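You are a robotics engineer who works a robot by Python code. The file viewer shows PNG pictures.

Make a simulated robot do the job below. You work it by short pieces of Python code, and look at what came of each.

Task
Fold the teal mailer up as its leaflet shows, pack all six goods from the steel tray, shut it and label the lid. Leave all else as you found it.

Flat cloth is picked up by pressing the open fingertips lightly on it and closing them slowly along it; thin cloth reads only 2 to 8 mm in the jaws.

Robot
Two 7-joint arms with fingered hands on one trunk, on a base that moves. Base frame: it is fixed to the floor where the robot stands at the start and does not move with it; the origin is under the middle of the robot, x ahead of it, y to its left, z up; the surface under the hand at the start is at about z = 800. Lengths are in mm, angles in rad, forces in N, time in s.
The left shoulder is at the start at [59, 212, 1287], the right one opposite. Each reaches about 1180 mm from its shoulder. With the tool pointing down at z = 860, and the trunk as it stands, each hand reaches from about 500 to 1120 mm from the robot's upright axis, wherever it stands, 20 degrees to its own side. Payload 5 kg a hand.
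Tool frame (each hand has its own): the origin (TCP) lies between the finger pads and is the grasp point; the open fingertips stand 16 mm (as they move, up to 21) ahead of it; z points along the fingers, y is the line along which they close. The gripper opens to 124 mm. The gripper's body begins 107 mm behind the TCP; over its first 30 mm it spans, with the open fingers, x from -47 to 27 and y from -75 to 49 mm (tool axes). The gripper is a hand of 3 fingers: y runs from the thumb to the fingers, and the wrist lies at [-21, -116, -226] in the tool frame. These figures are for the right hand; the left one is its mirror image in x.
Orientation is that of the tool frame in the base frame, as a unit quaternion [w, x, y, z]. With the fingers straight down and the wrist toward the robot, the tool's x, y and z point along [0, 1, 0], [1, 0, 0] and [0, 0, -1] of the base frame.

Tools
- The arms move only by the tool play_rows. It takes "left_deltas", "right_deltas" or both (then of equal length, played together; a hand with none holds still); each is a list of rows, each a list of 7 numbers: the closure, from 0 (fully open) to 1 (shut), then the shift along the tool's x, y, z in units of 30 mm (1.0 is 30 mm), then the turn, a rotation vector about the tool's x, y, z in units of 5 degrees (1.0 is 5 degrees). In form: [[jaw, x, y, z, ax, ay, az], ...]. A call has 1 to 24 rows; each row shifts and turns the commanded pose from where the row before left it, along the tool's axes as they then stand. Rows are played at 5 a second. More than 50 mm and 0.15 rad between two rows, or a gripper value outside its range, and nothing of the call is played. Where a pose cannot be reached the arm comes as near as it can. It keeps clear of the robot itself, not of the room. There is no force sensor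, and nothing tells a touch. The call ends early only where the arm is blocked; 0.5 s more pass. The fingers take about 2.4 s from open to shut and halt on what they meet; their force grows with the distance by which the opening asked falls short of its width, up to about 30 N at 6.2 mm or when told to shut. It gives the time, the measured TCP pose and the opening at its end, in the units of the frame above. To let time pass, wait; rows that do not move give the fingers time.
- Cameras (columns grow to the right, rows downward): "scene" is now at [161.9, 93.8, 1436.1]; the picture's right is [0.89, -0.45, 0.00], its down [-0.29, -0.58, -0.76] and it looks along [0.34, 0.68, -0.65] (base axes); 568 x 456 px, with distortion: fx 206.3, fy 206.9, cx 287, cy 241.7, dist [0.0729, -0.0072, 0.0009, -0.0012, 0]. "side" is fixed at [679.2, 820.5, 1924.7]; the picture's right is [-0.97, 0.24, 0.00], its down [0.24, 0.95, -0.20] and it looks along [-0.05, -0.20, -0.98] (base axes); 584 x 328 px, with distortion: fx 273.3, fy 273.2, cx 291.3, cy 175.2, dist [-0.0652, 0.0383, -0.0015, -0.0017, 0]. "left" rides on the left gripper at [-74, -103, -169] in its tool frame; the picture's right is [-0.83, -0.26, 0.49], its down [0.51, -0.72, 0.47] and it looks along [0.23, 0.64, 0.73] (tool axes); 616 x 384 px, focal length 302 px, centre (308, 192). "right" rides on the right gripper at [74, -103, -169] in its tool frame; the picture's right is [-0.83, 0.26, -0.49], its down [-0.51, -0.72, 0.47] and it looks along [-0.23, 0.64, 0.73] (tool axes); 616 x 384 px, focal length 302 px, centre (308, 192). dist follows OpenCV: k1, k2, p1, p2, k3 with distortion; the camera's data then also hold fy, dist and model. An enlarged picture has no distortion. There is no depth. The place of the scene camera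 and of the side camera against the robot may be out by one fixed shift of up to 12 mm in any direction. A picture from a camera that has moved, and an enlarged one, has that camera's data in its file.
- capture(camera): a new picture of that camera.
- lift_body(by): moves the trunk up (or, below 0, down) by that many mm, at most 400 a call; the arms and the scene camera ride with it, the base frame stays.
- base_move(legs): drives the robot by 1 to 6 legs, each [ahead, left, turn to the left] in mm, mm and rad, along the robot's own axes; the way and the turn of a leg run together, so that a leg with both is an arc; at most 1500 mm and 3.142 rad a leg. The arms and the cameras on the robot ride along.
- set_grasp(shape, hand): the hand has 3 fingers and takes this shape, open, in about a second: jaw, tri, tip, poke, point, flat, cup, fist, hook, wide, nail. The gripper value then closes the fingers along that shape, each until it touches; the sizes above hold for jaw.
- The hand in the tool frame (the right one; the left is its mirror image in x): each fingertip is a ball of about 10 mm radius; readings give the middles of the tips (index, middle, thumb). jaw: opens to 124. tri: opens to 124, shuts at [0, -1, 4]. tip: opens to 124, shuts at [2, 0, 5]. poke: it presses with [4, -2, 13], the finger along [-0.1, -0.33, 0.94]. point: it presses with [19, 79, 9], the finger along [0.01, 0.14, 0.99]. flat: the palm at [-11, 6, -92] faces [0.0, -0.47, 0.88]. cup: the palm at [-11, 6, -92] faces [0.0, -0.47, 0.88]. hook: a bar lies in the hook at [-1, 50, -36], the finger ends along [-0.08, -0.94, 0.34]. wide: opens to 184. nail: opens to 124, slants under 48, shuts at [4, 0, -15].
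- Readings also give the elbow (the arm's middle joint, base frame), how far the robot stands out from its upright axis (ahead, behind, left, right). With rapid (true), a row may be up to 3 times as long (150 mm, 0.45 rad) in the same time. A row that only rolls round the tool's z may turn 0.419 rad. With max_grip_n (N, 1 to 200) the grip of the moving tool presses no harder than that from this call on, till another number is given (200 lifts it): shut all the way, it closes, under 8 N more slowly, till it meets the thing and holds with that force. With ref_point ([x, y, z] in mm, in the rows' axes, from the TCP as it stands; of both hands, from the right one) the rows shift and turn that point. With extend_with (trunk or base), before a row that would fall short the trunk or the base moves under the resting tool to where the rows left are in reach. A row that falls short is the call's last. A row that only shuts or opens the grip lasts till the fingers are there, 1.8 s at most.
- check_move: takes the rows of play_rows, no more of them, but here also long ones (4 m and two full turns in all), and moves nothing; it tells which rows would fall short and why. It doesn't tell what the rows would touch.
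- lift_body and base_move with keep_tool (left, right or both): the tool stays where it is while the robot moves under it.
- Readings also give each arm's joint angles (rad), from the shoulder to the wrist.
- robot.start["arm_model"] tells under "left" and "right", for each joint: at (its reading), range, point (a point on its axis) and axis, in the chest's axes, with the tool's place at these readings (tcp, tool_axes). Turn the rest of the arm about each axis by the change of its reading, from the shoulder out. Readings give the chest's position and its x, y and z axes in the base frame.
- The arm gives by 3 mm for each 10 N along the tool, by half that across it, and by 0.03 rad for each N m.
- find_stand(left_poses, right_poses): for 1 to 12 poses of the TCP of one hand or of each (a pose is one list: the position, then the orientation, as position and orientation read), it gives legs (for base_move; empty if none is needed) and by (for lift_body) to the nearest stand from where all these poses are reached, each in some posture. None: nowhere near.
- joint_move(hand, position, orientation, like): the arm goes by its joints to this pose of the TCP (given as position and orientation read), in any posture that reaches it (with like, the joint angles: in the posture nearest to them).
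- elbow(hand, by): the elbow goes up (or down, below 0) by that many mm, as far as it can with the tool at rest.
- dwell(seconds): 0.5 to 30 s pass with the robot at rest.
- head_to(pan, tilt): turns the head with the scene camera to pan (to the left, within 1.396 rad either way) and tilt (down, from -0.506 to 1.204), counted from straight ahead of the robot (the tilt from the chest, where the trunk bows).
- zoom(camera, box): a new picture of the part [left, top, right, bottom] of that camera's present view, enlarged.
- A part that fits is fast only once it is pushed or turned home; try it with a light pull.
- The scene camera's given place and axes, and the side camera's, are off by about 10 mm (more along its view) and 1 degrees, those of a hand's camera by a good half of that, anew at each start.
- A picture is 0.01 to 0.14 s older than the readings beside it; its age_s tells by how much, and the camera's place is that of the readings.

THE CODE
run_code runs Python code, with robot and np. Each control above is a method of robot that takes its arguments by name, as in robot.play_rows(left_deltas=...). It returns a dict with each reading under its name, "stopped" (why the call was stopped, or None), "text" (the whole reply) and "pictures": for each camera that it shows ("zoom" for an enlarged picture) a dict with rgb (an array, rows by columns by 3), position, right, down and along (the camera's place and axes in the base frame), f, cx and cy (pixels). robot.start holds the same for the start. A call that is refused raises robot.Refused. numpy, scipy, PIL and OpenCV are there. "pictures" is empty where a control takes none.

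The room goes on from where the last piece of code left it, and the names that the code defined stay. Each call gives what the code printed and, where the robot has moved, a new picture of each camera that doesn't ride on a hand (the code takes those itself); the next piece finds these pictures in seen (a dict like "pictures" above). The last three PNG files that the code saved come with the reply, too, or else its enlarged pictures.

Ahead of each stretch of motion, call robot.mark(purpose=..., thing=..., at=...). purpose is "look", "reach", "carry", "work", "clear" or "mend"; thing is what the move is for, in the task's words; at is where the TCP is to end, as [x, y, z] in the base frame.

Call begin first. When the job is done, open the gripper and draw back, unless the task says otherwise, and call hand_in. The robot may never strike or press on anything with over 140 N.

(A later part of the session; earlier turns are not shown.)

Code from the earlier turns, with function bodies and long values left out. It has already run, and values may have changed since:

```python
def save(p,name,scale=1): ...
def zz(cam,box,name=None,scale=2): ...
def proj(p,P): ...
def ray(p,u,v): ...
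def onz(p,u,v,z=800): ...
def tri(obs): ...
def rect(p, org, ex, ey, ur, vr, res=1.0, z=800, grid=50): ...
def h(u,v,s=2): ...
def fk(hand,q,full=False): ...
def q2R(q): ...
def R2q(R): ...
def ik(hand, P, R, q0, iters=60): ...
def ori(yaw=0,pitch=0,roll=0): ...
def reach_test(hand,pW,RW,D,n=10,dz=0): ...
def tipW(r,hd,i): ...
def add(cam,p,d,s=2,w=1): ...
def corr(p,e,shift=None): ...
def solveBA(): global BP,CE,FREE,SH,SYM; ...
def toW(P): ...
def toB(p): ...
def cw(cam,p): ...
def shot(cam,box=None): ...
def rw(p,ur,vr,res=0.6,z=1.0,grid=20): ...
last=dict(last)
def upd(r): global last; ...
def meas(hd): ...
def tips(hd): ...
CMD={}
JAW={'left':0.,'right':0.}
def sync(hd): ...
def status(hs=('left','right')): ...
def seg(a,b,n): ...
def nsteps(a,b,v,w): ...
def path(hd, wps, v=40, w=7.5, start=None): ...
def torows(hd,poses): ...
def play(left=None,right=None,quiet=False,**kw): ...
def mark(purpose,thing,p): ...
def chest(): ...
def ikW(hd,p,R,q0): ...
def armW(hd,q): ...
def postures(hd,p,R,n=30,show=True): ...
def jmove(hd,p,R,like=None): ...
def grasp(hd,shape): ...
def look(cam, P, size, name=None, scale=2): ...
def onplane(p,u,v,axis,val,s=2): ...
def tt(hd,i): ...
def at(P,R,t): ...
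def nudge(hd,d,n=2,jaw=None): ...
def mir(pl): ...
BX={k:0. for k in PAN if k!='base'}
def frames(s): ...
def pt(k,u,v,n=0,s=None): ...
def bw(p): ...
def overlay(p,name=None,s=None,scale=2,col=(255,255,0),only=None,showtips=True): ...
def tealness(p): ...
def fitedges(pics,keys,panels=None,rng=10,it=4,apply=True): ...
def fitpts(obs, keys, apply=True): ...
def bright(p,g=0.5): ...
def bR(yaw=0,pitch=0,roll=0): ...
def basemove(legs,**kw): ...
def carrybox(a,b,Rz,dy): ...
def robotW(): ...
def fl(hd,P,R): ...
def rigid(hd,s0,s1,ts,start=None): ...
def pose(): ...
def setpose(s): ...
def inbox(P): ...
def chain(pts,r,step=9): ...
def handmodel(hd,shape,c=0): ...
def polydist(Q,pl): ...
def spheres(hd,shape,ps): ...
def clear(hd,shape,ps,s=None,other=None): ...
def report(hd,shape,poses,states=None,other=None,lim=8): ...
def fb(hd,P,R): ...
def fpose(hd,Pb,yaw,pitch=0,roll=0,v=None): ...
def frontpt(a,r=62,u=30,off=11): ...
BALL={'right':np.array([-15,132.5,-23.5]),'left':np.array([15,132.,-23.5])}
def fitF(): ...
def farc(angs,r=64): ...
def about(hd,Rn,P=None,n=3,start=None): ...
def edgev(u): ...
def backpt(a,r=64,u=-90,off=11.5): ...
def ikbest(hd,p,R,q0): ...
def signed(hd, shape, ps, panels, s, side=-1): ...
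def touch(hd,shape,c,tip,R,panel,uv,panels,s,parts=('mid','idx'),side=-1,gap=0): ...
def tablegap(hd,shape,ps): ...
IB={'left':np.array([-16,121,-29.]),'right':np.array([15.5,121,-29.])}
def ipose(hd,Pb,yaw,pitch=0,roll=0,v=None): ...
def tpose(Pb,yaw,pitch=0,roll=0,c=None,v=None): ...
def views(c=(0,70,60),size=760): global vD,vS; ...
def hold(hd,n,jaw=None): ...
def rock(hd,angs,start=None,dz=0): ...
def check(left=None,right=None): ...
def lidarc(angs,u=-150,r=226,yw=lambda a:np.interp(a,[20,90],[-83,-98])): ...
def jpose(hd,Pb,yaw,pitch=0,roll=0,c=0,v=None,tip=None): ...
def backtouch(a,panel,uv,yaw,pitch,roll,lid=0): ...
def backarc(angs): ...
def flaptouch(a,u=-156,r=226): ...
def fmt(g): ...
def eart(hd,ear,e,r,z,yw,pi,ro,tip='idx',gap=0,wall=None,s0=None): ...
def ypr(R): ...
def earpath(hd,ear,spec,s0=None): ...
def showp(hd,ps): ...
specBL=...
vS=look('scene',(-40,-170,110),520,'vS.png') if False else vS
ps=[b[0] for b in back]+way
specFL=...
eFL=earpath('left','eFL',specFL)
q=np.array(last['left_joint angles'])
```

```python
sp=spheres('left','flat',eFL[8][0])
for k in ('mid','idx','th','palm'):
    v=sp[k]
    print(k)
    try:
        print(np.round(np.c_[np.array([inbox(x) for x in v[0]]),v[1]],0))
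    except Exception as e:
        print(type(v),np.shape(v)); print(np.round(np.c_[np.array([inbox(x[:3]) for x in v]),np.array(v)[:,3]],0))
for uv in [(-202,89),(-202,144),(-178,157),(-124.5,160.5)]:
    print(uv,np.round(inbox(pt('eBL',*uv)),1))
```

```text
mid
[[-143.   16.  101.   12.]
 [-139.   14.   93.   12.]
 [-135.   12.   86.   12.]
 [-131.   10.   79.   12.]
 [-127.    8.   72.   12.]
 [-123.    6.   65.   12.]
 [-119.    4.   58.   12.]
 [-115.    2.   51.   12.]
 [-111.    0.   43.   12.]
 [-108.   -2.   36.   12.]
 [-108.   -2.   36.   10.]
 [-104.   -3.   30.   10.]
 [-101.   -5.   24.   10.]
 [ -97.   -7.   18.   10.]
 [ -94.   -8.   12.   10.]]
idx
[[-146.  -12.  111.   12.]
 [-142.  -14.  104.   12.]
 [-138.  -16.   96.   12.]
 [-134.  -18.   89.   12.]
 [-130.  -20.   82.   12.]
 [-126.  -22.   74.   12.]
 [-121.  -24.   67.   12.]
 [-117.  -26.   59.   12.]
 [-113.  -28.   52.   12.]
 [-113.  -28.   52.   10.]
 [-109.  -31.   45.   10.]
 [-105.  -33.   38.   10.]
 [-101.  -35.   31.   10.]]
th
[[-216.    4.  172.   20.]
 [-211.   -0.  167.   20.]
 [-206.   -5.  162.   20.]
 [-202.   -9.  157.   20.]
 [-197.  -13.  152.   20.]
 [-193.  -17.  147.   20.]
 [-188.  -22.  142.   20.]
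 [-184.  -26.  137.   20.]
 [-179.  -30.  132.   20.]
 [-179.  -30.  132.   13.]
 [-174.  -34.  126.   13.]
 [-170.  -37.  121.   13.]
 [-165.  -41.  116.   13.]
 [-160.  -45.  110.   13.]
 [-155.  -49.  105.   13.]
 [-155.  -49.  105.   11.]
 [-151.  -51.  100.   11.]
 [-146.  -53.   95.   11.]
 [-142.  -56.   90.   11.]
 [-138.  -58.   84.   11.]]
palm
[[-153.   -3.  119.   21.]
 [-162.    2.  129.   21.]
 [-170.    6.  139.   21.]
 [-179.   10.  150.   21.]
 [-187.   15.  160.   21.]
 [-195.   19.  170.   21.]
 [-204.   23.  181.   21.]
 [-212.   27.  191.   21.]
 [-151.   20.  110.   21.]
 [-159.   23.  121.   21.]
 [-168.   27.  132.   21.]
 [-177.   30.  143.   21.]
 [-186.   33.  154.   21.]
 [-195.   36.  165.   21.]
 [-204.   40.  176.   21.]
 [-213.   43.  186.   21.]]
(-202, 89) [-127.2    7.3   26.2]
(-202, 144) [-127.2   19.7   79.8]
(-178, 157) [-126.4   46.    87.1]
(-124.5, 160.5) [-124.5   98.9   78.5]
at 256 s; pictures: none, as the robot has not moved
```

```python
specFL=[(-6,60,24,-86,0,-18,'mid',0),(12,61,23,-85,-2,-18,'mid',0),(30,62,21,-84,-5,-18,'mid',0),(48,63,20,-83,-8,-18,'mid',0),(66,64,19,-82,-11,-17,'mid',0),
        (84,64,18,-81,-14,-16,'mid',0),(100,64,17,-80,-17,-15,'mid',0),(114,42,32,-80,-20,-14,'idx',0),(128,48,32,-83,-22,-14,'idx',0),(141,56,32,-89,-23,-15,'idx',0),(152,62,33,-95,-24,-16,'idx',0),(163,65,33,-100,-24,-17,'idx',0)]
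eFL=earpath('left','eFL',specFL); showp('left',eFL)
st=[dict(p[1]) for p in eFL]
for s,f in zip(st[-4:],(82,80,78,76)): s['F']=f
report('left','flat',[p[0] for p in eFL],st,lim=14)
print(check(left=[p[0] for p in eFL]))
```

```text
[-312.2 -140.2    4.9] idx [-191. -138.   37.] mid [-182. -110.   23.] step 15.5 0.1 {'palm': 51.9, 'wrist': 163.8, 'cam': 243.2, 'mid': 0.0, 'idx': 27.1, 'th': 69.9}
[-317.2 -116.8   10.7] idx [-195. -112.   39.] mid [-187.  -84.   24.] step 24.6 2.2 {'palm': 57.4, 'wrist': 173.9, 'cam': 246.4, 'mid': 0.0, 'idx': 27.3, 'th': 70.8}
[-314.3  -97.6   17.6] idx [-191.  -91.   39.] mid [-184.  -62.   24.] step 20.6 3.2 {'palm': 59.8, 'wrist': 176.0, 'cam': 248.6, 'mid': 0.0, 'idx': 26.4, 'th': 72.8}
[-305.6  -82.1   25.1] idx [-181.  -73.   40.] mid [-176.  -45.   24.] step 19.3 3.2 {'palm': 63.6, 'wrist': 179.4, 'cam': 251.9, 'mid': 0.0, 'idx': 22.0, 'th': 74.0}
[-291.3  -69.2   32. ] idx [-167.  -59.   41.] mid [-163.  -30.   25.] step 20.5 3.3 {'palm': 67.1, 'wrist': 182.6, 'cam': 248.8, 'mid': 0.0, 'idx': 14.9, 'th': 63.9}
[-272.1  -61.9   38.4] idx [-147.  -50.   40.] mid [-144.  -21.   24.] step 21.5 3.3 {'palm': 68.6, 'wrist': 182.4, 'cam': 240.4, 'mid': 0.0, 'idx': 6.0, 'th': 46.1}
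[-255.4  -60.    44.3] idx [-131.  -46.   40.] mid [-129.  -17.   24.] step 17.8 3.2 {'palm': 64.4, 'wrist': 179.2, 'cam': 225.6, 'mid': 2.8, 'idx': -0.0, 'th': 28.4}
[-243.2  -53.7   48. ] idx [-119.  -40.   37.] mid [-118.  -11.   21.] step 14.3 3.2 {'palm': 60.9, 'wrist': 175.9, 'cam': 213.8, 'mid': 10.0, 'idx': 0.0, 'th': 15.5}
[-229.   -45.2   52.5] idx [-105.  -38.   37.] mid [-103.   -9.   21.] step 17.1 3.6 {'palm': 58.5, 'wrist': 171.7, 'cam': 206.8, 'mid': 14.9, 'idx': 0.0, 'th': 7.6}
[-212.8  -33.4   54.5] idx [-89. -39.  37.] mid [-84. -11.  20.] step 20.2 5.8 {'palm': 57.4, 'wrist': 168.3, 'cam': 201.8, 'mid': 17.5, 'idx': -0.0, 'th': 3.8}
[-198.1  -26.    57.1] idx [-76. -44.  37.] mid [-69. -16.  20.] step 16.7 5.8 {'palm': 56.9, 'wrist': 166.0, 'cam': 199.1, 'mid': 19.7, 'idx': -0.0, 'th': 3.3}
[-186.6  -25.1   56.2] idx [-66. -53.  37.] mid [-57. -26.  19.] step 11.6 4.7 {'palm': 55.3, 'wrist': 161.4, 'cam': 195.6, 'mid': 21.6, 'idx': -0.0, 'th': 0.7}
left 12 rows: mid-eFL 0@0, idx-eFL 0@6, mid-base 4@11, mid-table 6@11, mid-eBL 7@8, th-eFL 8@9, mid-SL 9@6, th-F 12@8
True
at 256 s; pictures: scene, side
```

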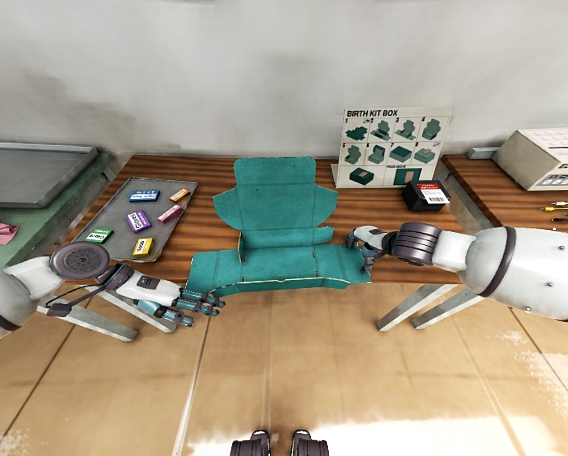

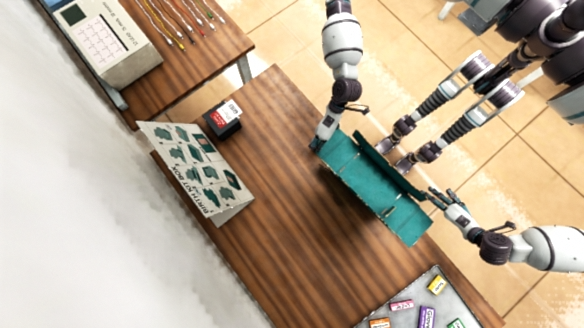

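```python
mark('work','left front ear of the teal mailer',eFL[-1][0][0])
play(left=[p[0] for p in eFL])
views((-40,-170,110),560)
BX.update(eFL=155,F=76)
fitedges([vS,vD],['F','B','x','y','yaw'],rng=12,it=6)
fitedges([vS,vD],['eFL'],panels=['eFL'],rng=8,it=4,apply=False)
overlay(vS,'oS.png'); overlay(vD,'oD.png')
```

```text
left p [-192.  -267.3   56. ] ypr [-101.2  -24.   -16.7] err [-0.2 -0.7 -0.2] [ 0.3 -0.   0.3] w 0.0 flat elb [-545. -444.  230.] q [ 1.13  0.77 -0.91  1.91  1.38 -1.74 -0.56]
   tips [[-72.9, -299.0, 38.7], [-62.5, -271.6, 19.1], [-108.6, -316.4, 92.1]] tool [[-17.5, 119.4, -30.6], [14.7, 131.9, -23.6], [-50.8, 68.7, -58.0]]
fit {'F': 84.0, 'B': 75.9, 'x': -5.3, 'y': -242.3, 'yaw': -2.8} n [236, 183] med 0.48
fit {'eFL': 155.0} n [1] med 0.0
at 258 s; pictures: scene, side, oS.png, oD.png
```

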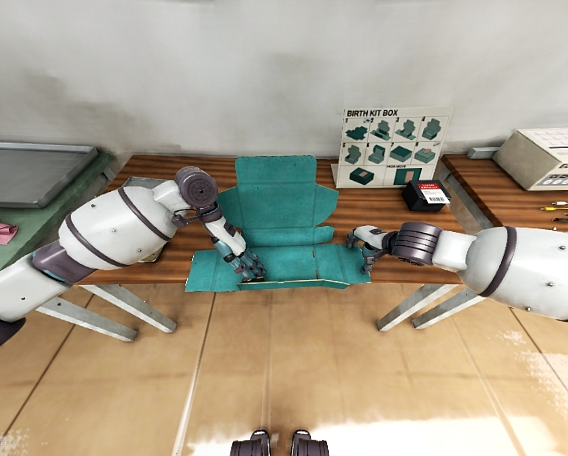

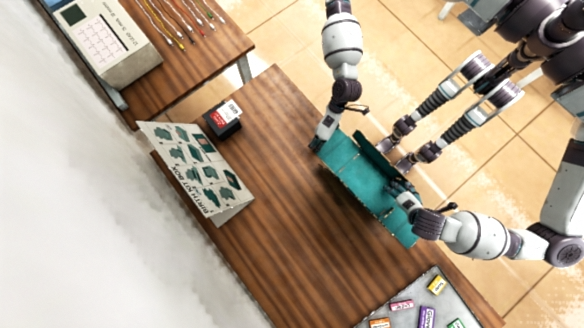

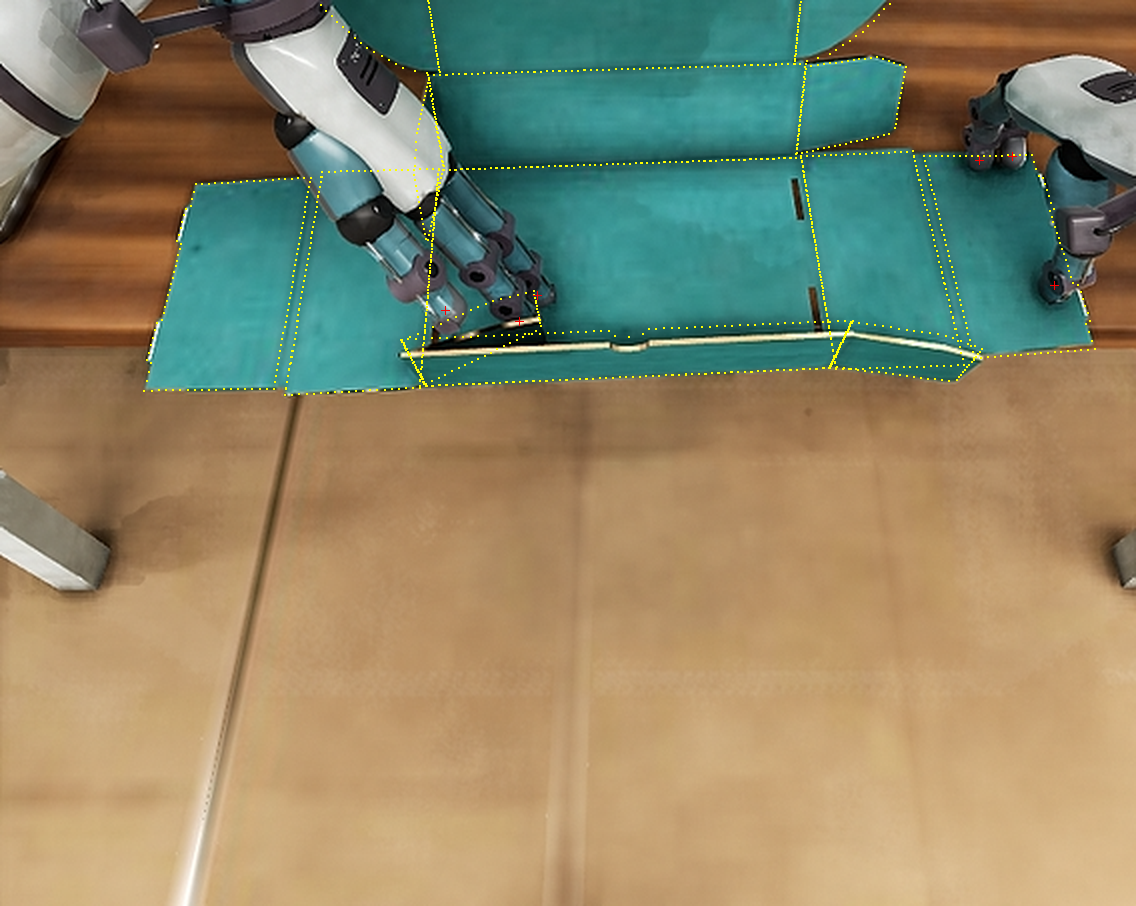

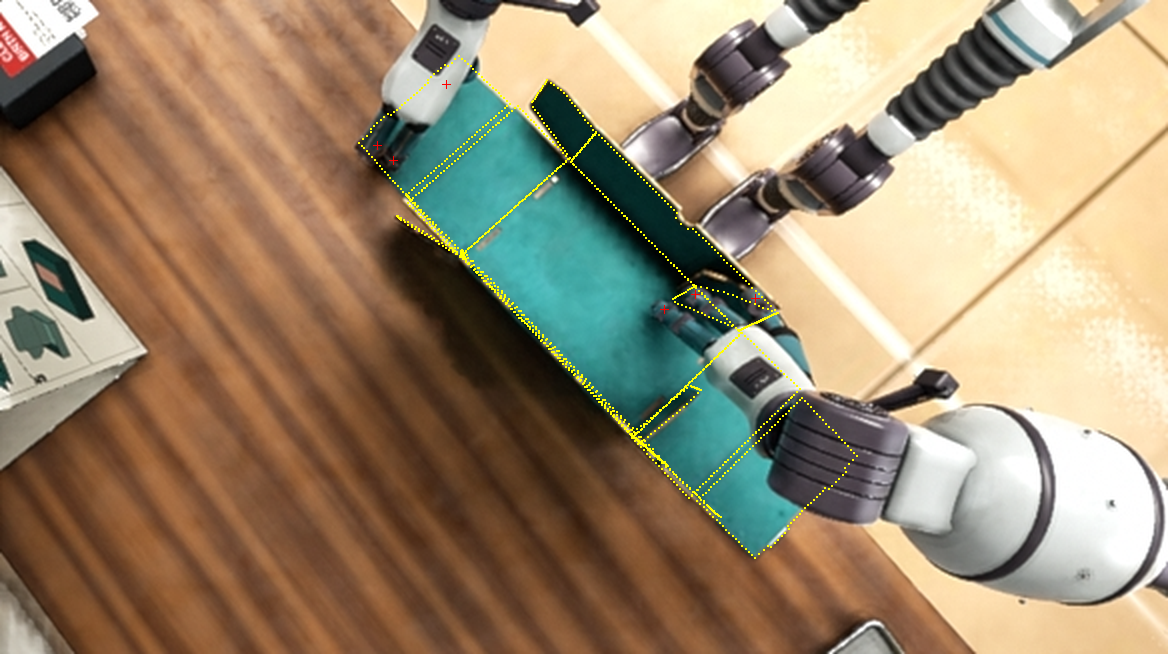

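```python
BX.update(F=78,eFL=163)
relF=earpath('left','eFL',[(146,60,36,-94,-24,-16,'idx',0),(128,50,46,-87,-23,-14,'idx',0),(110,43,62,-82,-22,-12,'idx',0),(92,42,82,-80,-22,-10,'idx',1)])
BXn=dict(BX); BXn.update(eFL=88)
HL=fpose('left',(-38,4,10.5),-78,-24,6)
way=path('left',[fpose('left',(-134,-14,104),-79,-23,-6),fpose('left',(-100,-6,112),-78,-24,-2),fpose('left',(-62,0,78),-78,-24,2),fpose('left',(-40,4,30),-78,-24,6),fpose('left',(-38,4,17),-78,-24,6)],v=40,start=relF[-1][0])
psL=[p[0] for p in relF]+way
report('left','flat',psL,[p[1] for p in relF]+[BXn]*len(way),lim=14)
for p in psL: print(np.round(inbox(p[0]+p[1]@BALL['left']),0),np.round(inbox(p[0]+p[1]@IB['left']),0))
preR=eart('right','eBR',-15,58,38,92,0,22,gap=8,s0=BXn)
print(np.round(inbox(preR[0][0]),1),fmt(preR[2]))
hR=hold('right',4)
upR=path('right',[tpose((270,12,34),12,0,0,0.3),tpose((300,70,62),55,0,10,0),tpose((325,118,58),86,0,18,0)],v=30,start=hR[-1])
psR=hR+upR
report('right','jaw',psR,[BXn]*len(psR),lim=14)
print(len(psL),len(psR))
print(check(left=psL+[psL[-1]]*(len(psR)-len(psL)),right=psR+[psR[-1]]*(len(psL)-len(psR))))
```

```text
left 11 rows: idx-eFL 0@2, mid-eFL 2@3, mid-base 2@10, mid-table 4@10, th-F 8@10, idx-base 9@10, idx-table 11@10, th-eFL 12@0
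[-75. -18.  28.] [-82. -45.  45.]
[-100.  -15.   40.] [-104.  -44.   56.]
[-120.  -20.   56.] [-122.  -50.   71.]
[-136.  -26.   76.] [-137.  -57.   90.]
[-134.  -14.  104.] [-135.  -45.  116.]
[-100.   -6.  112.] [-101.  -38.  122.]
[-81.  -3.  95.] [-82. -35. 105.]
[-62.  -0.  78.] [-64. -32.  87.]
[-51.   2.  54.] [-53. -30.  62.]
[-40.   4.  30.] [-42. -29.  37.]
[-38.   4.  17.] [-40. -29.  24.]
[295.4 133.9  -3.8] {'palm': 55.5, 'wrist': 171.3, 'cam': 212.0, 'mid': 37.8, 'idx': 8.0, 'th': 10.9}
right 16 rows: idx-IR -10@0, th-IR -10@0, mid-IR -10@0, idx-table -8@0, th-table -8@0, mid-table -8@0
11 16
True
at 258 s; pictures: scene, side
```

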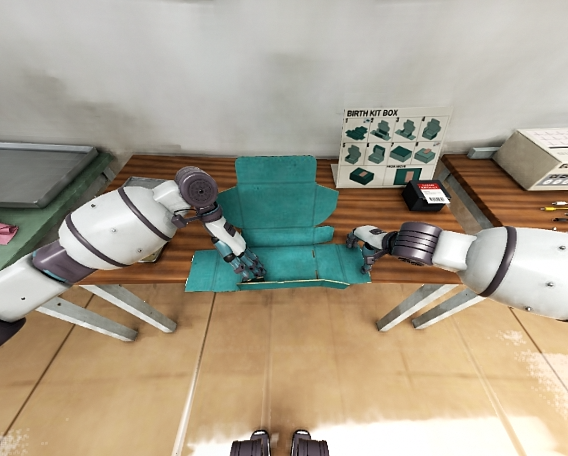

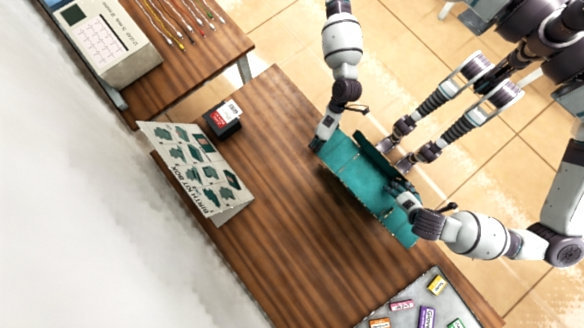

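```python
psL2=psL+[fpose('left',(-38,4,10),-78,-24,6),fpose('left',(-38,4,5),-78,-24,6)]
def pad(a,n): return a+[a[-1]]*(n-len(a))
n=max(len(psL2),len(psR))
mark('reach','floor of the teal mailer (to hold it) and its right back ear',psR[-1][0])
play(left=pad(psL2,n),right=pad(psR,n))
BX.update(eFL=88,F=78)
grasp('right','flat')
views((0,-170,110),600)
fitedges([vS,vD],['F','B','x','y','yaw'],rng=12,it=6)
fitedges([vS,vD],['eFL','eBL','eFR','eBR'],panels=['eFL','eBL','eFR','eBR'],rng=8,it=4)
overlay(vS,'oS.png'); overlay(vD,'oD.png')
```

```text
Traceback (most recent call last):
  File "code96", line 5, in <module>
    play(left=pad(psL2,n),right=pad(psR,n))
    ~~~~^^^^^^^^^^^^^^^^^^^^^^^^^^^^^^^^^^^
  File "code12", line 45, in play
    r=upd(robot.play_rows(**{k+'_deltas':torows(k,v[i0:i1]) for k,v in P.items()},**kw))
                                         ~~~~~~^^^^^^^^^^^^
  File "code12", line 36, in torows
    for P,Q,j in poses:
        ^^^^^
ValueError: too many values to unpack (expected 3)
at 258 s; pictures: none, as the robot has not moved
```

```python
def n3(a): return [tuple(p[:3]) for p in a]
def pad(a,n): return n3(a+[a[-1]]*(n-len(a)))
print([p[2] for p in psL2],[p[2] for p in psR])
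psL2=[(p[0],p[1],0) for p in psL2]
play(left=pad(psL2,n),right=pad(psR,n))
BX.update(eFL=88,F=78)
grasp('right','flat')
views((0,-170,110),600)
fitedges([vS,vD],['F','B','x','y','yaw'],rng=12,it=6)
fitedges([vS,vD],['eFL','eBL','eFR','eBR'],panels=['eFL','eBL','eFR','eBR'],rng=8,it=4)
overlay(vS,'oS.png'); overlay(vD,'oD.png')
```

```text
[0, 0, 0, 0, np.float64(0.0), np.float64(0.0), np.float64(0.0), np.float64(0.0), np.float64(0.0), np.float64(0.0), np.float64(0.0), 0, 0] [np.float64(0.3), np.float64(0.3), np.float64(0.3), np.float64(0.3), np.float64(0.3), np.float64(0.25), np.float64(0.2), np.float64(0.15), np.float64(0.1), np.float64(0.04999999999999999), np.float64(0.0), np.float64(0.0), np.float64(0.0), np.float64(0.0), np.float64(0.0), np.float64(0.0)]
left p [-168.1 -269.7   37.1] ypr [-80.8 -22.7   6.2] err [ 2.1 -0.   1.2] [ 0.4 -1.2 -0.1] w 119.0 flat elb [-574. -482.  226.] q [ 1.02  0.84 -0.92  2.14  0.99 -1.5  -0.31]
   tips [[-46.5, -269.5, 17.5], [-41.5, -236.4, 10.3], [-76.5, -312.3, 58.7]] tool [[-16.1, 118.3, -30.2], [15.3, 130.5, -24.1], [-50.8, 68.7, -58.0]]
right p [ 325.  -141.8   59.8] ypr [83.4  0.  18.1] err [-0.1 -1.5  1.8] [-0.1  0.   0.2] w 120.2 jaw elb [ 520. -489.  376.] q [ 1.62  0.84 -1.47  1.2   2.13 -1.41 -1.24]
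   tips [[254.6, -142.1, 59.6], [255.1, -120.2, 50.4], [397.4, -151.5, 58.0]] tool [[7.9, 69.9, 2.8], [-15.7, 71.9, 4.8], [0.7, -73.1, 2.1]]
fit {'F': 84.2, 'B': 76.0, 'x': -4.8, 'y': -241.9, 'yaw': -2.7} n [271, 219] med 0.54
fit {'eFL': 88.0, 'eBL': 91.3, 'eFR': -10.5, 'eBR': -14.9} n [49, 29] med 0.28
at 263 s; pictures: scene, side, oS.png, oD.png
```

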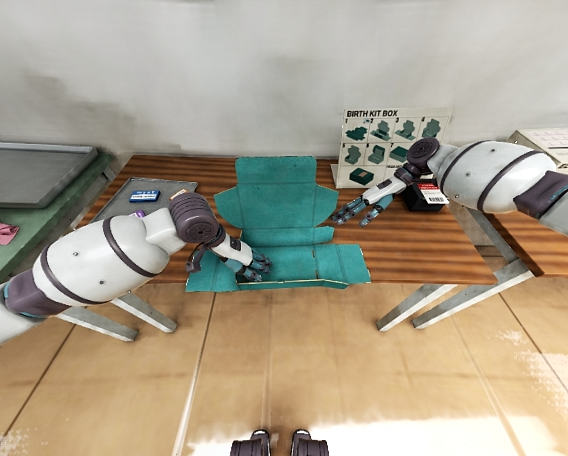

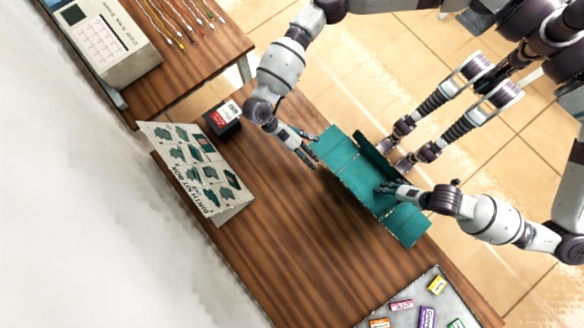

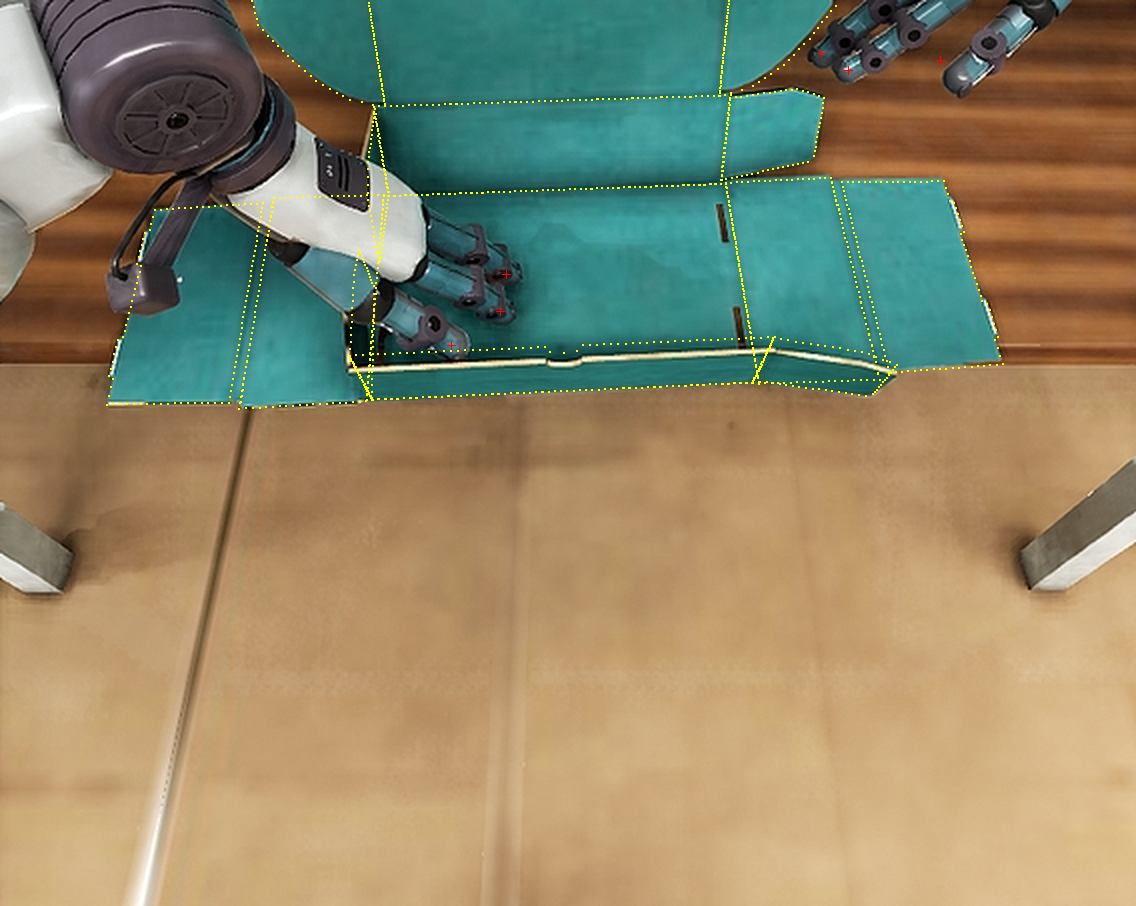

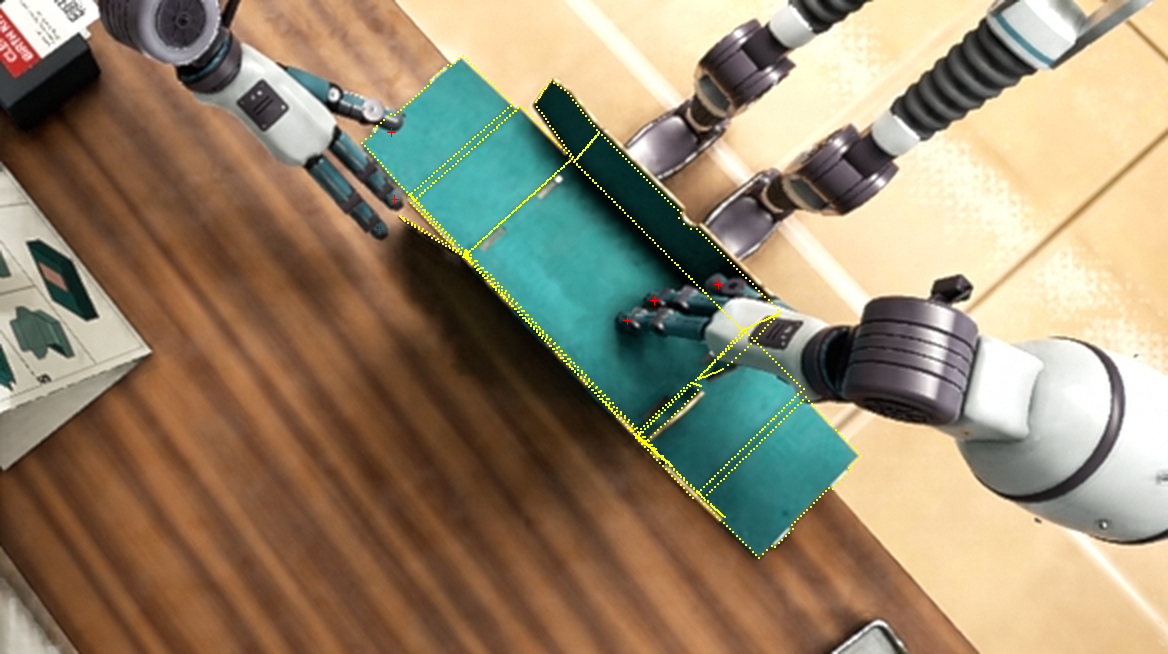

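```python
BX.update(F=79,B=77)
def mir(spec): return [(e,r,z,-yw,pi,-ro,t,g) for e,r,z,yw,pi,ro,t,g in spec]
sB=dict(BX); sB['B']=87
eBR=[]
for sp_,w in zip(mir(specBL),[78,83,87,87,87,87,87,87,87,87,87,87]):
    s=dict(BX); s['B']=w
    eBR+=earpath('right','eBR',[sp_],s0=s)
preR=eart('right','eBR',-15,58,38,90,0,22,gap=8,wall=77)
appr=path('right',[preR[0]],v=30)
showp('right',[(a,0,{}) for a in appr]+eBR)
psR=appr+[p[0] for p in eBR]
report('right','flat',psR,[BX]*len(appr)+[p[1] for p in eBR],other=('left','flat',CMD['left']) if False else None,lim=14)
psL=[fpose('left',(-38,4,0),-78,-24,6),fpose('left',(-38,4,-5),-78,-24,6)]
psL=[(p[0],p[1],0) for p in psL]
print(check(left=pad(psL,len(psR)),right=pad(psR,len(psR))))
```

```text
[315.  121.3  37.6] idx [194. 122.  70.] mid [184. 150.  55.] step 22.9 1.9 {}
[305.2 125.4  17.3] idx [184. 124.  50.] mid [173. 151.  34.] step 22.9 1.9 {}
[295.5 129.5  -3.1] idx [175. 126.  30.] mid [163. 152.  13.] step 22.9 1.9 {}
[303.1 114.8   1.2] idx [182. 109.  34.] mid [170. 135.  17.] step 17.1 1.0 {'palm': 56.9, 'wrist': 173.4, 'cam': 222.1, 'mid': 29.6, 'idx': -0.0, 'th': 17.4}
[308.7  90.4   5.9] idx [188.  87.  39.] mid [176. 113.  22.] step 25.5 1.0 {'palm': 64.2, 'wrist': 180.6, 'cam': 232.3, 'mid': 25.4, 'idx': -0.0, 'th': 28.1}
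[309.3  66.4   8.2] idx [188.  65.  41.] mid [177.  91.  24.] step 24.2 1.0 {'palm': 72.5, 'wrist': 188.8, 'cam': 239.4, 'mid': 19.0, 'idx': 0.0, 'th': 34.9}
[303.6  44.6   9.2] idx [183.  45.  42.] mid [172.  72.  25.] step 22.5 1.0 {'palm': 77.8, 'wrist': 194.3, 'cam': 245.4, 'mid': 12.1, 'idx': 0.0, 'th': 41.7}
[292.7  25.5  10.1] idx [172.  28.  43.] mid [162.  55.  26.] step 22.1 1.0 {'palm': 81.0, 'wrist': 197.1, 'cam': 250.3, 'mid': 4.9, 'idx': -0.0, 'th': 47.8}
[280.4   5.1   9.2] idx [159.  10.  42.] mid [150.  37.  25.] step 23.8 1.0 {'palm': 82.8, 'wrist': 195.7, 'cam': 256.7, 'mid': 0.0, 'idx': 2.9, 'th': 57.7}
[266.1  -8.8   9. ] idx [145.  -3.  42.] mid [136.  25.  26.] step 20.0 2.2 {'palm': 84.6, 'wrist': 191.3, 'cam': 262.0, 'mid': -0.0, 'idx': 14.1, 'th': 68.7}
[247.3 -17.1   8.1] idx [126.  -9.  40.] mid [118.  20.  26.] step 20.6 3.6 {'palm': 78.6, 'wrist': 179.6, 'cam': 262.3, 'mid': 0.0, 'idx': 24.6, 'th': 76.3}
[228.4 -17.2   6.9] idx [108.  -6.  39.] mid [101.  23.  26.] step 18.9 3.6 {'palm': 69.0, 'wrist': 166.7, 'cam': 257.1, 'mid': -0.0, 'idx': 25.4, 'th': 81.9}
[212.6 -12.3   5.4] idx [92.  1. 37.] mid [86. 32. 26.] step 16.7 3.6 {'palm': 57.7, 'wrist': 155.5, 'cam': 246.5, 'mid': 0.0, 'idx': 27.4, 'th': 86.4}
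[200.7  -5.5   3.9] idx [80. 11. 35.] mid [76. 42. 25.] step 13.7 3.6 {'palm': 50.6, 'wrist': 147.1, 'cam': 238.2, 'mid': 0.0, 'idx': 30.1, 'th': 88.3}
[193.7   2.3   2.8] idx [73. 20. 33.] mid [69. 51. 25.] step 10.5 2.2 {'palm': 47.1, 'wrist': 140.7, 'cam': 230.7, 'mid': -0.0, 'idx': 31.7, 'th': 87.5}
right 15 rows: idx-eBR -1@0, mid-eBR 0@9, mid-table 1@2, mid-base 10@14, mid-SR 11@8
True
at 263 s; pictures: scene, side
```

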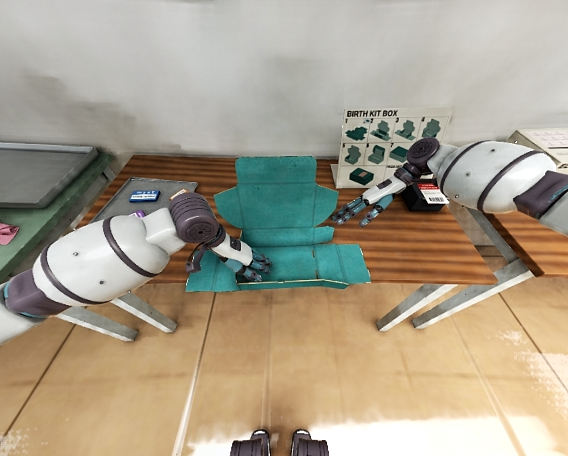

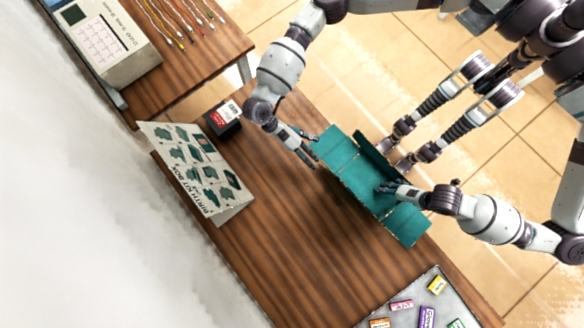

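```python
appr=n3([ipose('right',(192,134,72),87,0,19),ipose('right',(184,134,52),89,0,21),ipose('right',(179,128,38),90,0,22)])
appr=[(p[0],p[1],0) for p in appr]
e0=eart('right','eBR',-8,60,42,91,0,22,wall=78)
psR=appr+[e0[0]]+[p[0] for p in eBR[1:]]
report('right','flat',psR,[BX]*3+[e0[1]]+[p[1] for p in eBR[1:]],lim=14)
mark('work','right back ear of the teal mailer',psR[-1][0])
play(left=pad(psL,len(psR)),right=pad(psR,len(psR)))
views((0,-150,110),560)
BX.update(eBR=156,B=77)
fitedges([vS,vD],['B','x','y','yaw'],rng=12,it=6)
fitedges([vS,vD],['eBR'],panels=['eBR'],rng=8,it=4,apply=False)
overlay(vS,'oS.png'); overlay(vD,'oD.png')
```

```text
right 15 rows: mid-eBR 0@9, idx-eBR 0@4, mid-table 9@3, mid-base 10@14, mid-SR 11@8
left p [-166.8 -269.1   30.8] ypr [-80.6 -20.7   6.7] err [2.8 0.4 4.9] [ 1.2 -3.2 -0.1] w 119.0 flat elb [-576. -488.  223.] q [ 1.    0.85 -0.91  2.15  0.99 -1.45 -0.32]
   tips [[-44.6, -268.7, 15.4], [-37.1, -234.8, 9.5], [-76.1, -312.1, 54.9]] tool [[-16.1, 118.3, -30.2], [15.7, 132.5, -25.5], [-50.8, 68.7, -58.0]]
right p [ 189.6 -249.8    3.6] ypr [73.6  0.1  6. ] err [ 0.8 -0.9  0.8] [0.1 0.1 0.3] w 0.1 flat elb [ 574. -570.  369.] q [ 1.53  1.03 -1.57  1.83  1.8  -0.81 -0.79]
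   tips [[71.6, -229.3, 35.4], [69.5, -196.6, 25.3], [111.1, -273.7, 66.9]] tool [[16.9, 119.1, -29.9], [-14.8, 130.3, -23.0], [51.5, 68.7, -58.1]]
fit {'B': 78.3, 'x': -3.1, 'y': -241.0, 'yaw': -2.5} n [247, 126] med 0.48
fit {'eBR': 156.8} n [8, 1] med 0.22
at 267 s; pictures: scene, side, oS.png, oD.png
```

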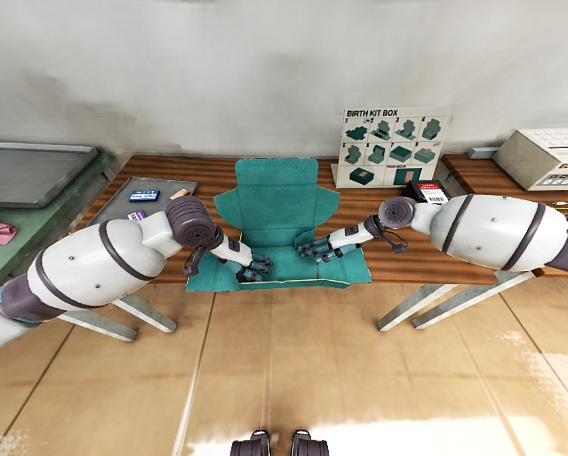

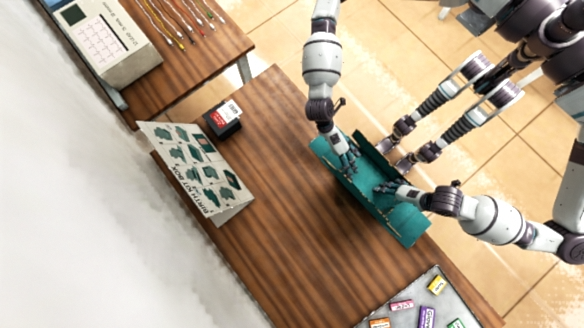

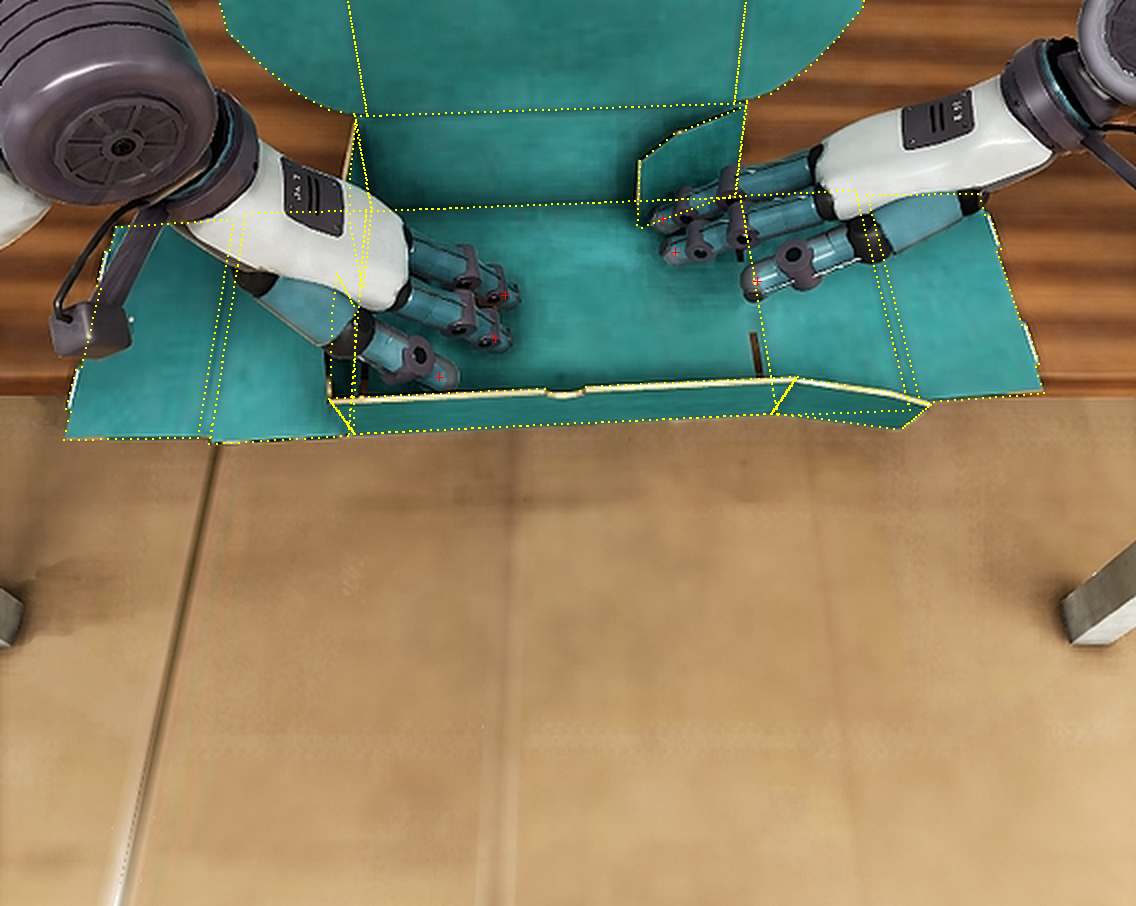

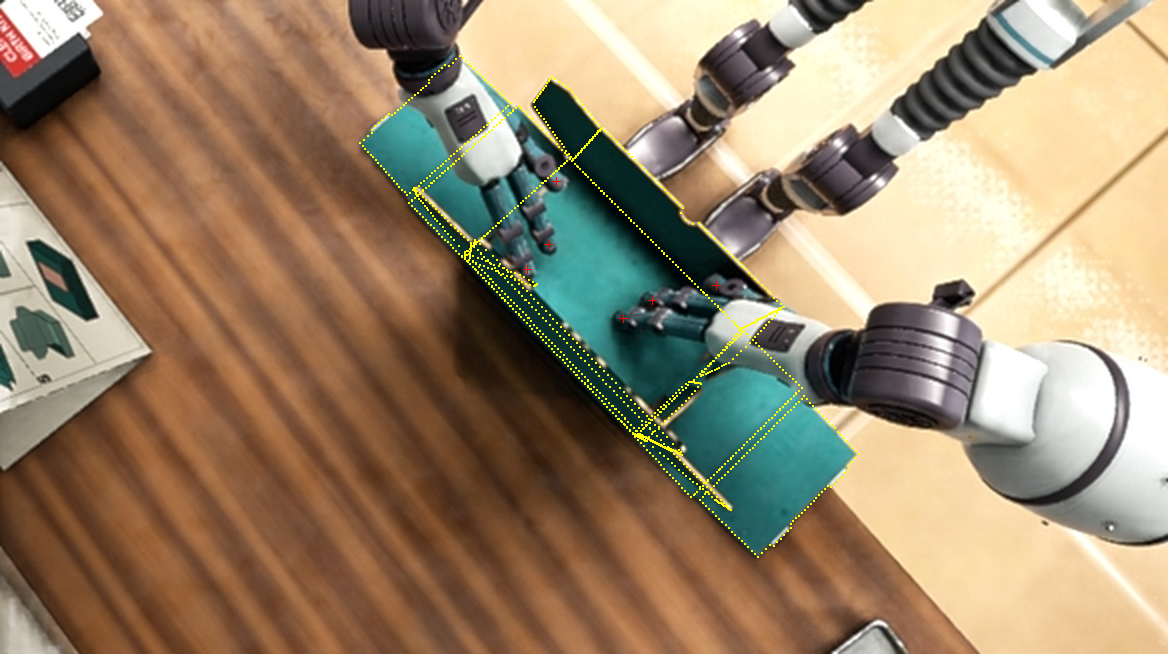

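```python
sN=dict(BX); sN.update(B=80,eBR=88)
backR=earpath('right','eBR',mir([(140,62,22,-79,0,-10,'mid',0),(112,62,22,-82,0,-14,'mid',0),(84,60,22,-84,0,-17,'mid',0)]),s0=sN)
preF=eart('right','eFR',-10,60,26,86,0,18,'mid',gap=8,s0=sN)
way=path('right',[fpose('right',(190,-10,28),85,0,18),fpose('right',(224,-70,28),86,0,18),fpose('right',(222,-116,27),86,0,18),preF[0]],v=34,start=backR[-1][0])
eFR=[]
for sp_,w in zip(mir(specFL),[80,83,85,85,85,85,85,85,85,85,85,85]):
    s=dict(sN); s['F']=w
    if sp_[0]==163: sp_=(160,)+sp_[1:]
    eFR+=earpath('right','eFR',[sp_],s0=s)
ps1=[b[0] for b in backR]+way
ps2=[p[0] for p in eFR]
report('right','flat',ps1,[b[1] for b in backR]+[sN]*len(way),lim=12)
st=[dict(p[1]) for p in eFR]
for s,f in zip(st[-4:],(82,80,78,76)): s['F']=f
report('right','flat',ps2,st,lim=12)
print(check(right=ps1+ps2))
def handgap(ps,shR='flat',shL='flat',pl=None):
    pl=pl or CMD['left']; out=[]
    A=spheres('left',shL,(pl[0],pl[1],JAW['left']))
    A=np.vstack([np.c_[np.array(v[0]),v[1]] if isinstance(v,tuple) else np.array(v) for v in A.values()])
    for p in ps:
        Bq=spheres('right',shR,p); Bq=np.vstack([np.c_[np.array(v[0]),v[1]] if isinstance(v,tuple) else np.array(v) for v in Bq.values()])
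        d=np.linalg.norm(A[:,None,:3]-Bq[None,:,:3],axis=2)-A[:,None,3]-Bq[None,:,3]
        out.append(round(float(d.min())))
    return out
print(handgap(ps2))
```

```text
right 11 rows: mid-eBR 0@0, mid-eFR 8@10, idx-eBR 11@2
right 12 rows: mid-eFR 0@0, idx-eFR 0@6, mid-base 4@11, mid-eBR 5@8, mid-table 6@11, th-eFR 8@9, mid-SR 9@6, th-F 12@8
True
[217, 214, 207, 197, 183, 165, 150, 138, 123, 105, 91, 80]
at 267 s; pictures: scene, side
```

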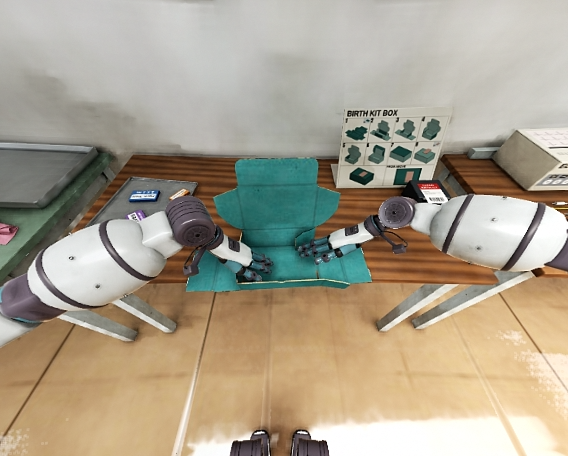

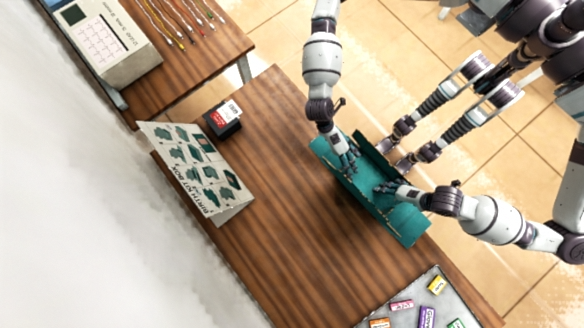

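```python
upd(robot.dwell(seconds=2))
mark('reach','right front ear of the teal mailer',ps1[-1][0])
play(right=ps1,quiet=True)
mark('work','right front ear of the teal mailer',ps2[-1][0])
play(right=ps2)
views((0,-170,110),560)
BX.update(eBR=88,B=79,eFR=157,F=78)
fitedges([vS,vD],['B','x','y','yaw'],rng=12,it=6)
fitedges([vS],['F'],panels=['F'],rng=8,it=4)
fitedges([vS,vD],['eBR'],panels=['eBR'],rng=8,it=4)
overlay(vS,'oS.png'); overlay(vD,'oD.png')
```

```text
right p [ 184.3 -271.9   56.7] ypr [ 97.5 -24.   17.2] err [ 0.1 -0.4  0.1] [-0.2 -0.1 -0.1] w 118.8 flat elb [ 514. -470.  394.] q [ 1.71  0.81 -1.64  1.81  1.68 -1.37 -0.7 ]
   tips [[64.6, -293.4, 39.2], [55.7, -267.1, 20.1], [97.7, -315.6, 93.3]] tool [[15.4, 118.1, -30.3], [-15.1, 130.8, -23.8], [51.5, 68.7, -58.1]]
fit {'B': 78.0, 'x': -2.1, 'y': -240.7, 'yaw': -2.4} n [232, 107] med 0.62
fit {'F': 77.3} n [63] med 0.47
fit {'eBR': 100.3} n [1] med 0.07
at 275 s; pictures: scene, side, oS.png, oD.png
```

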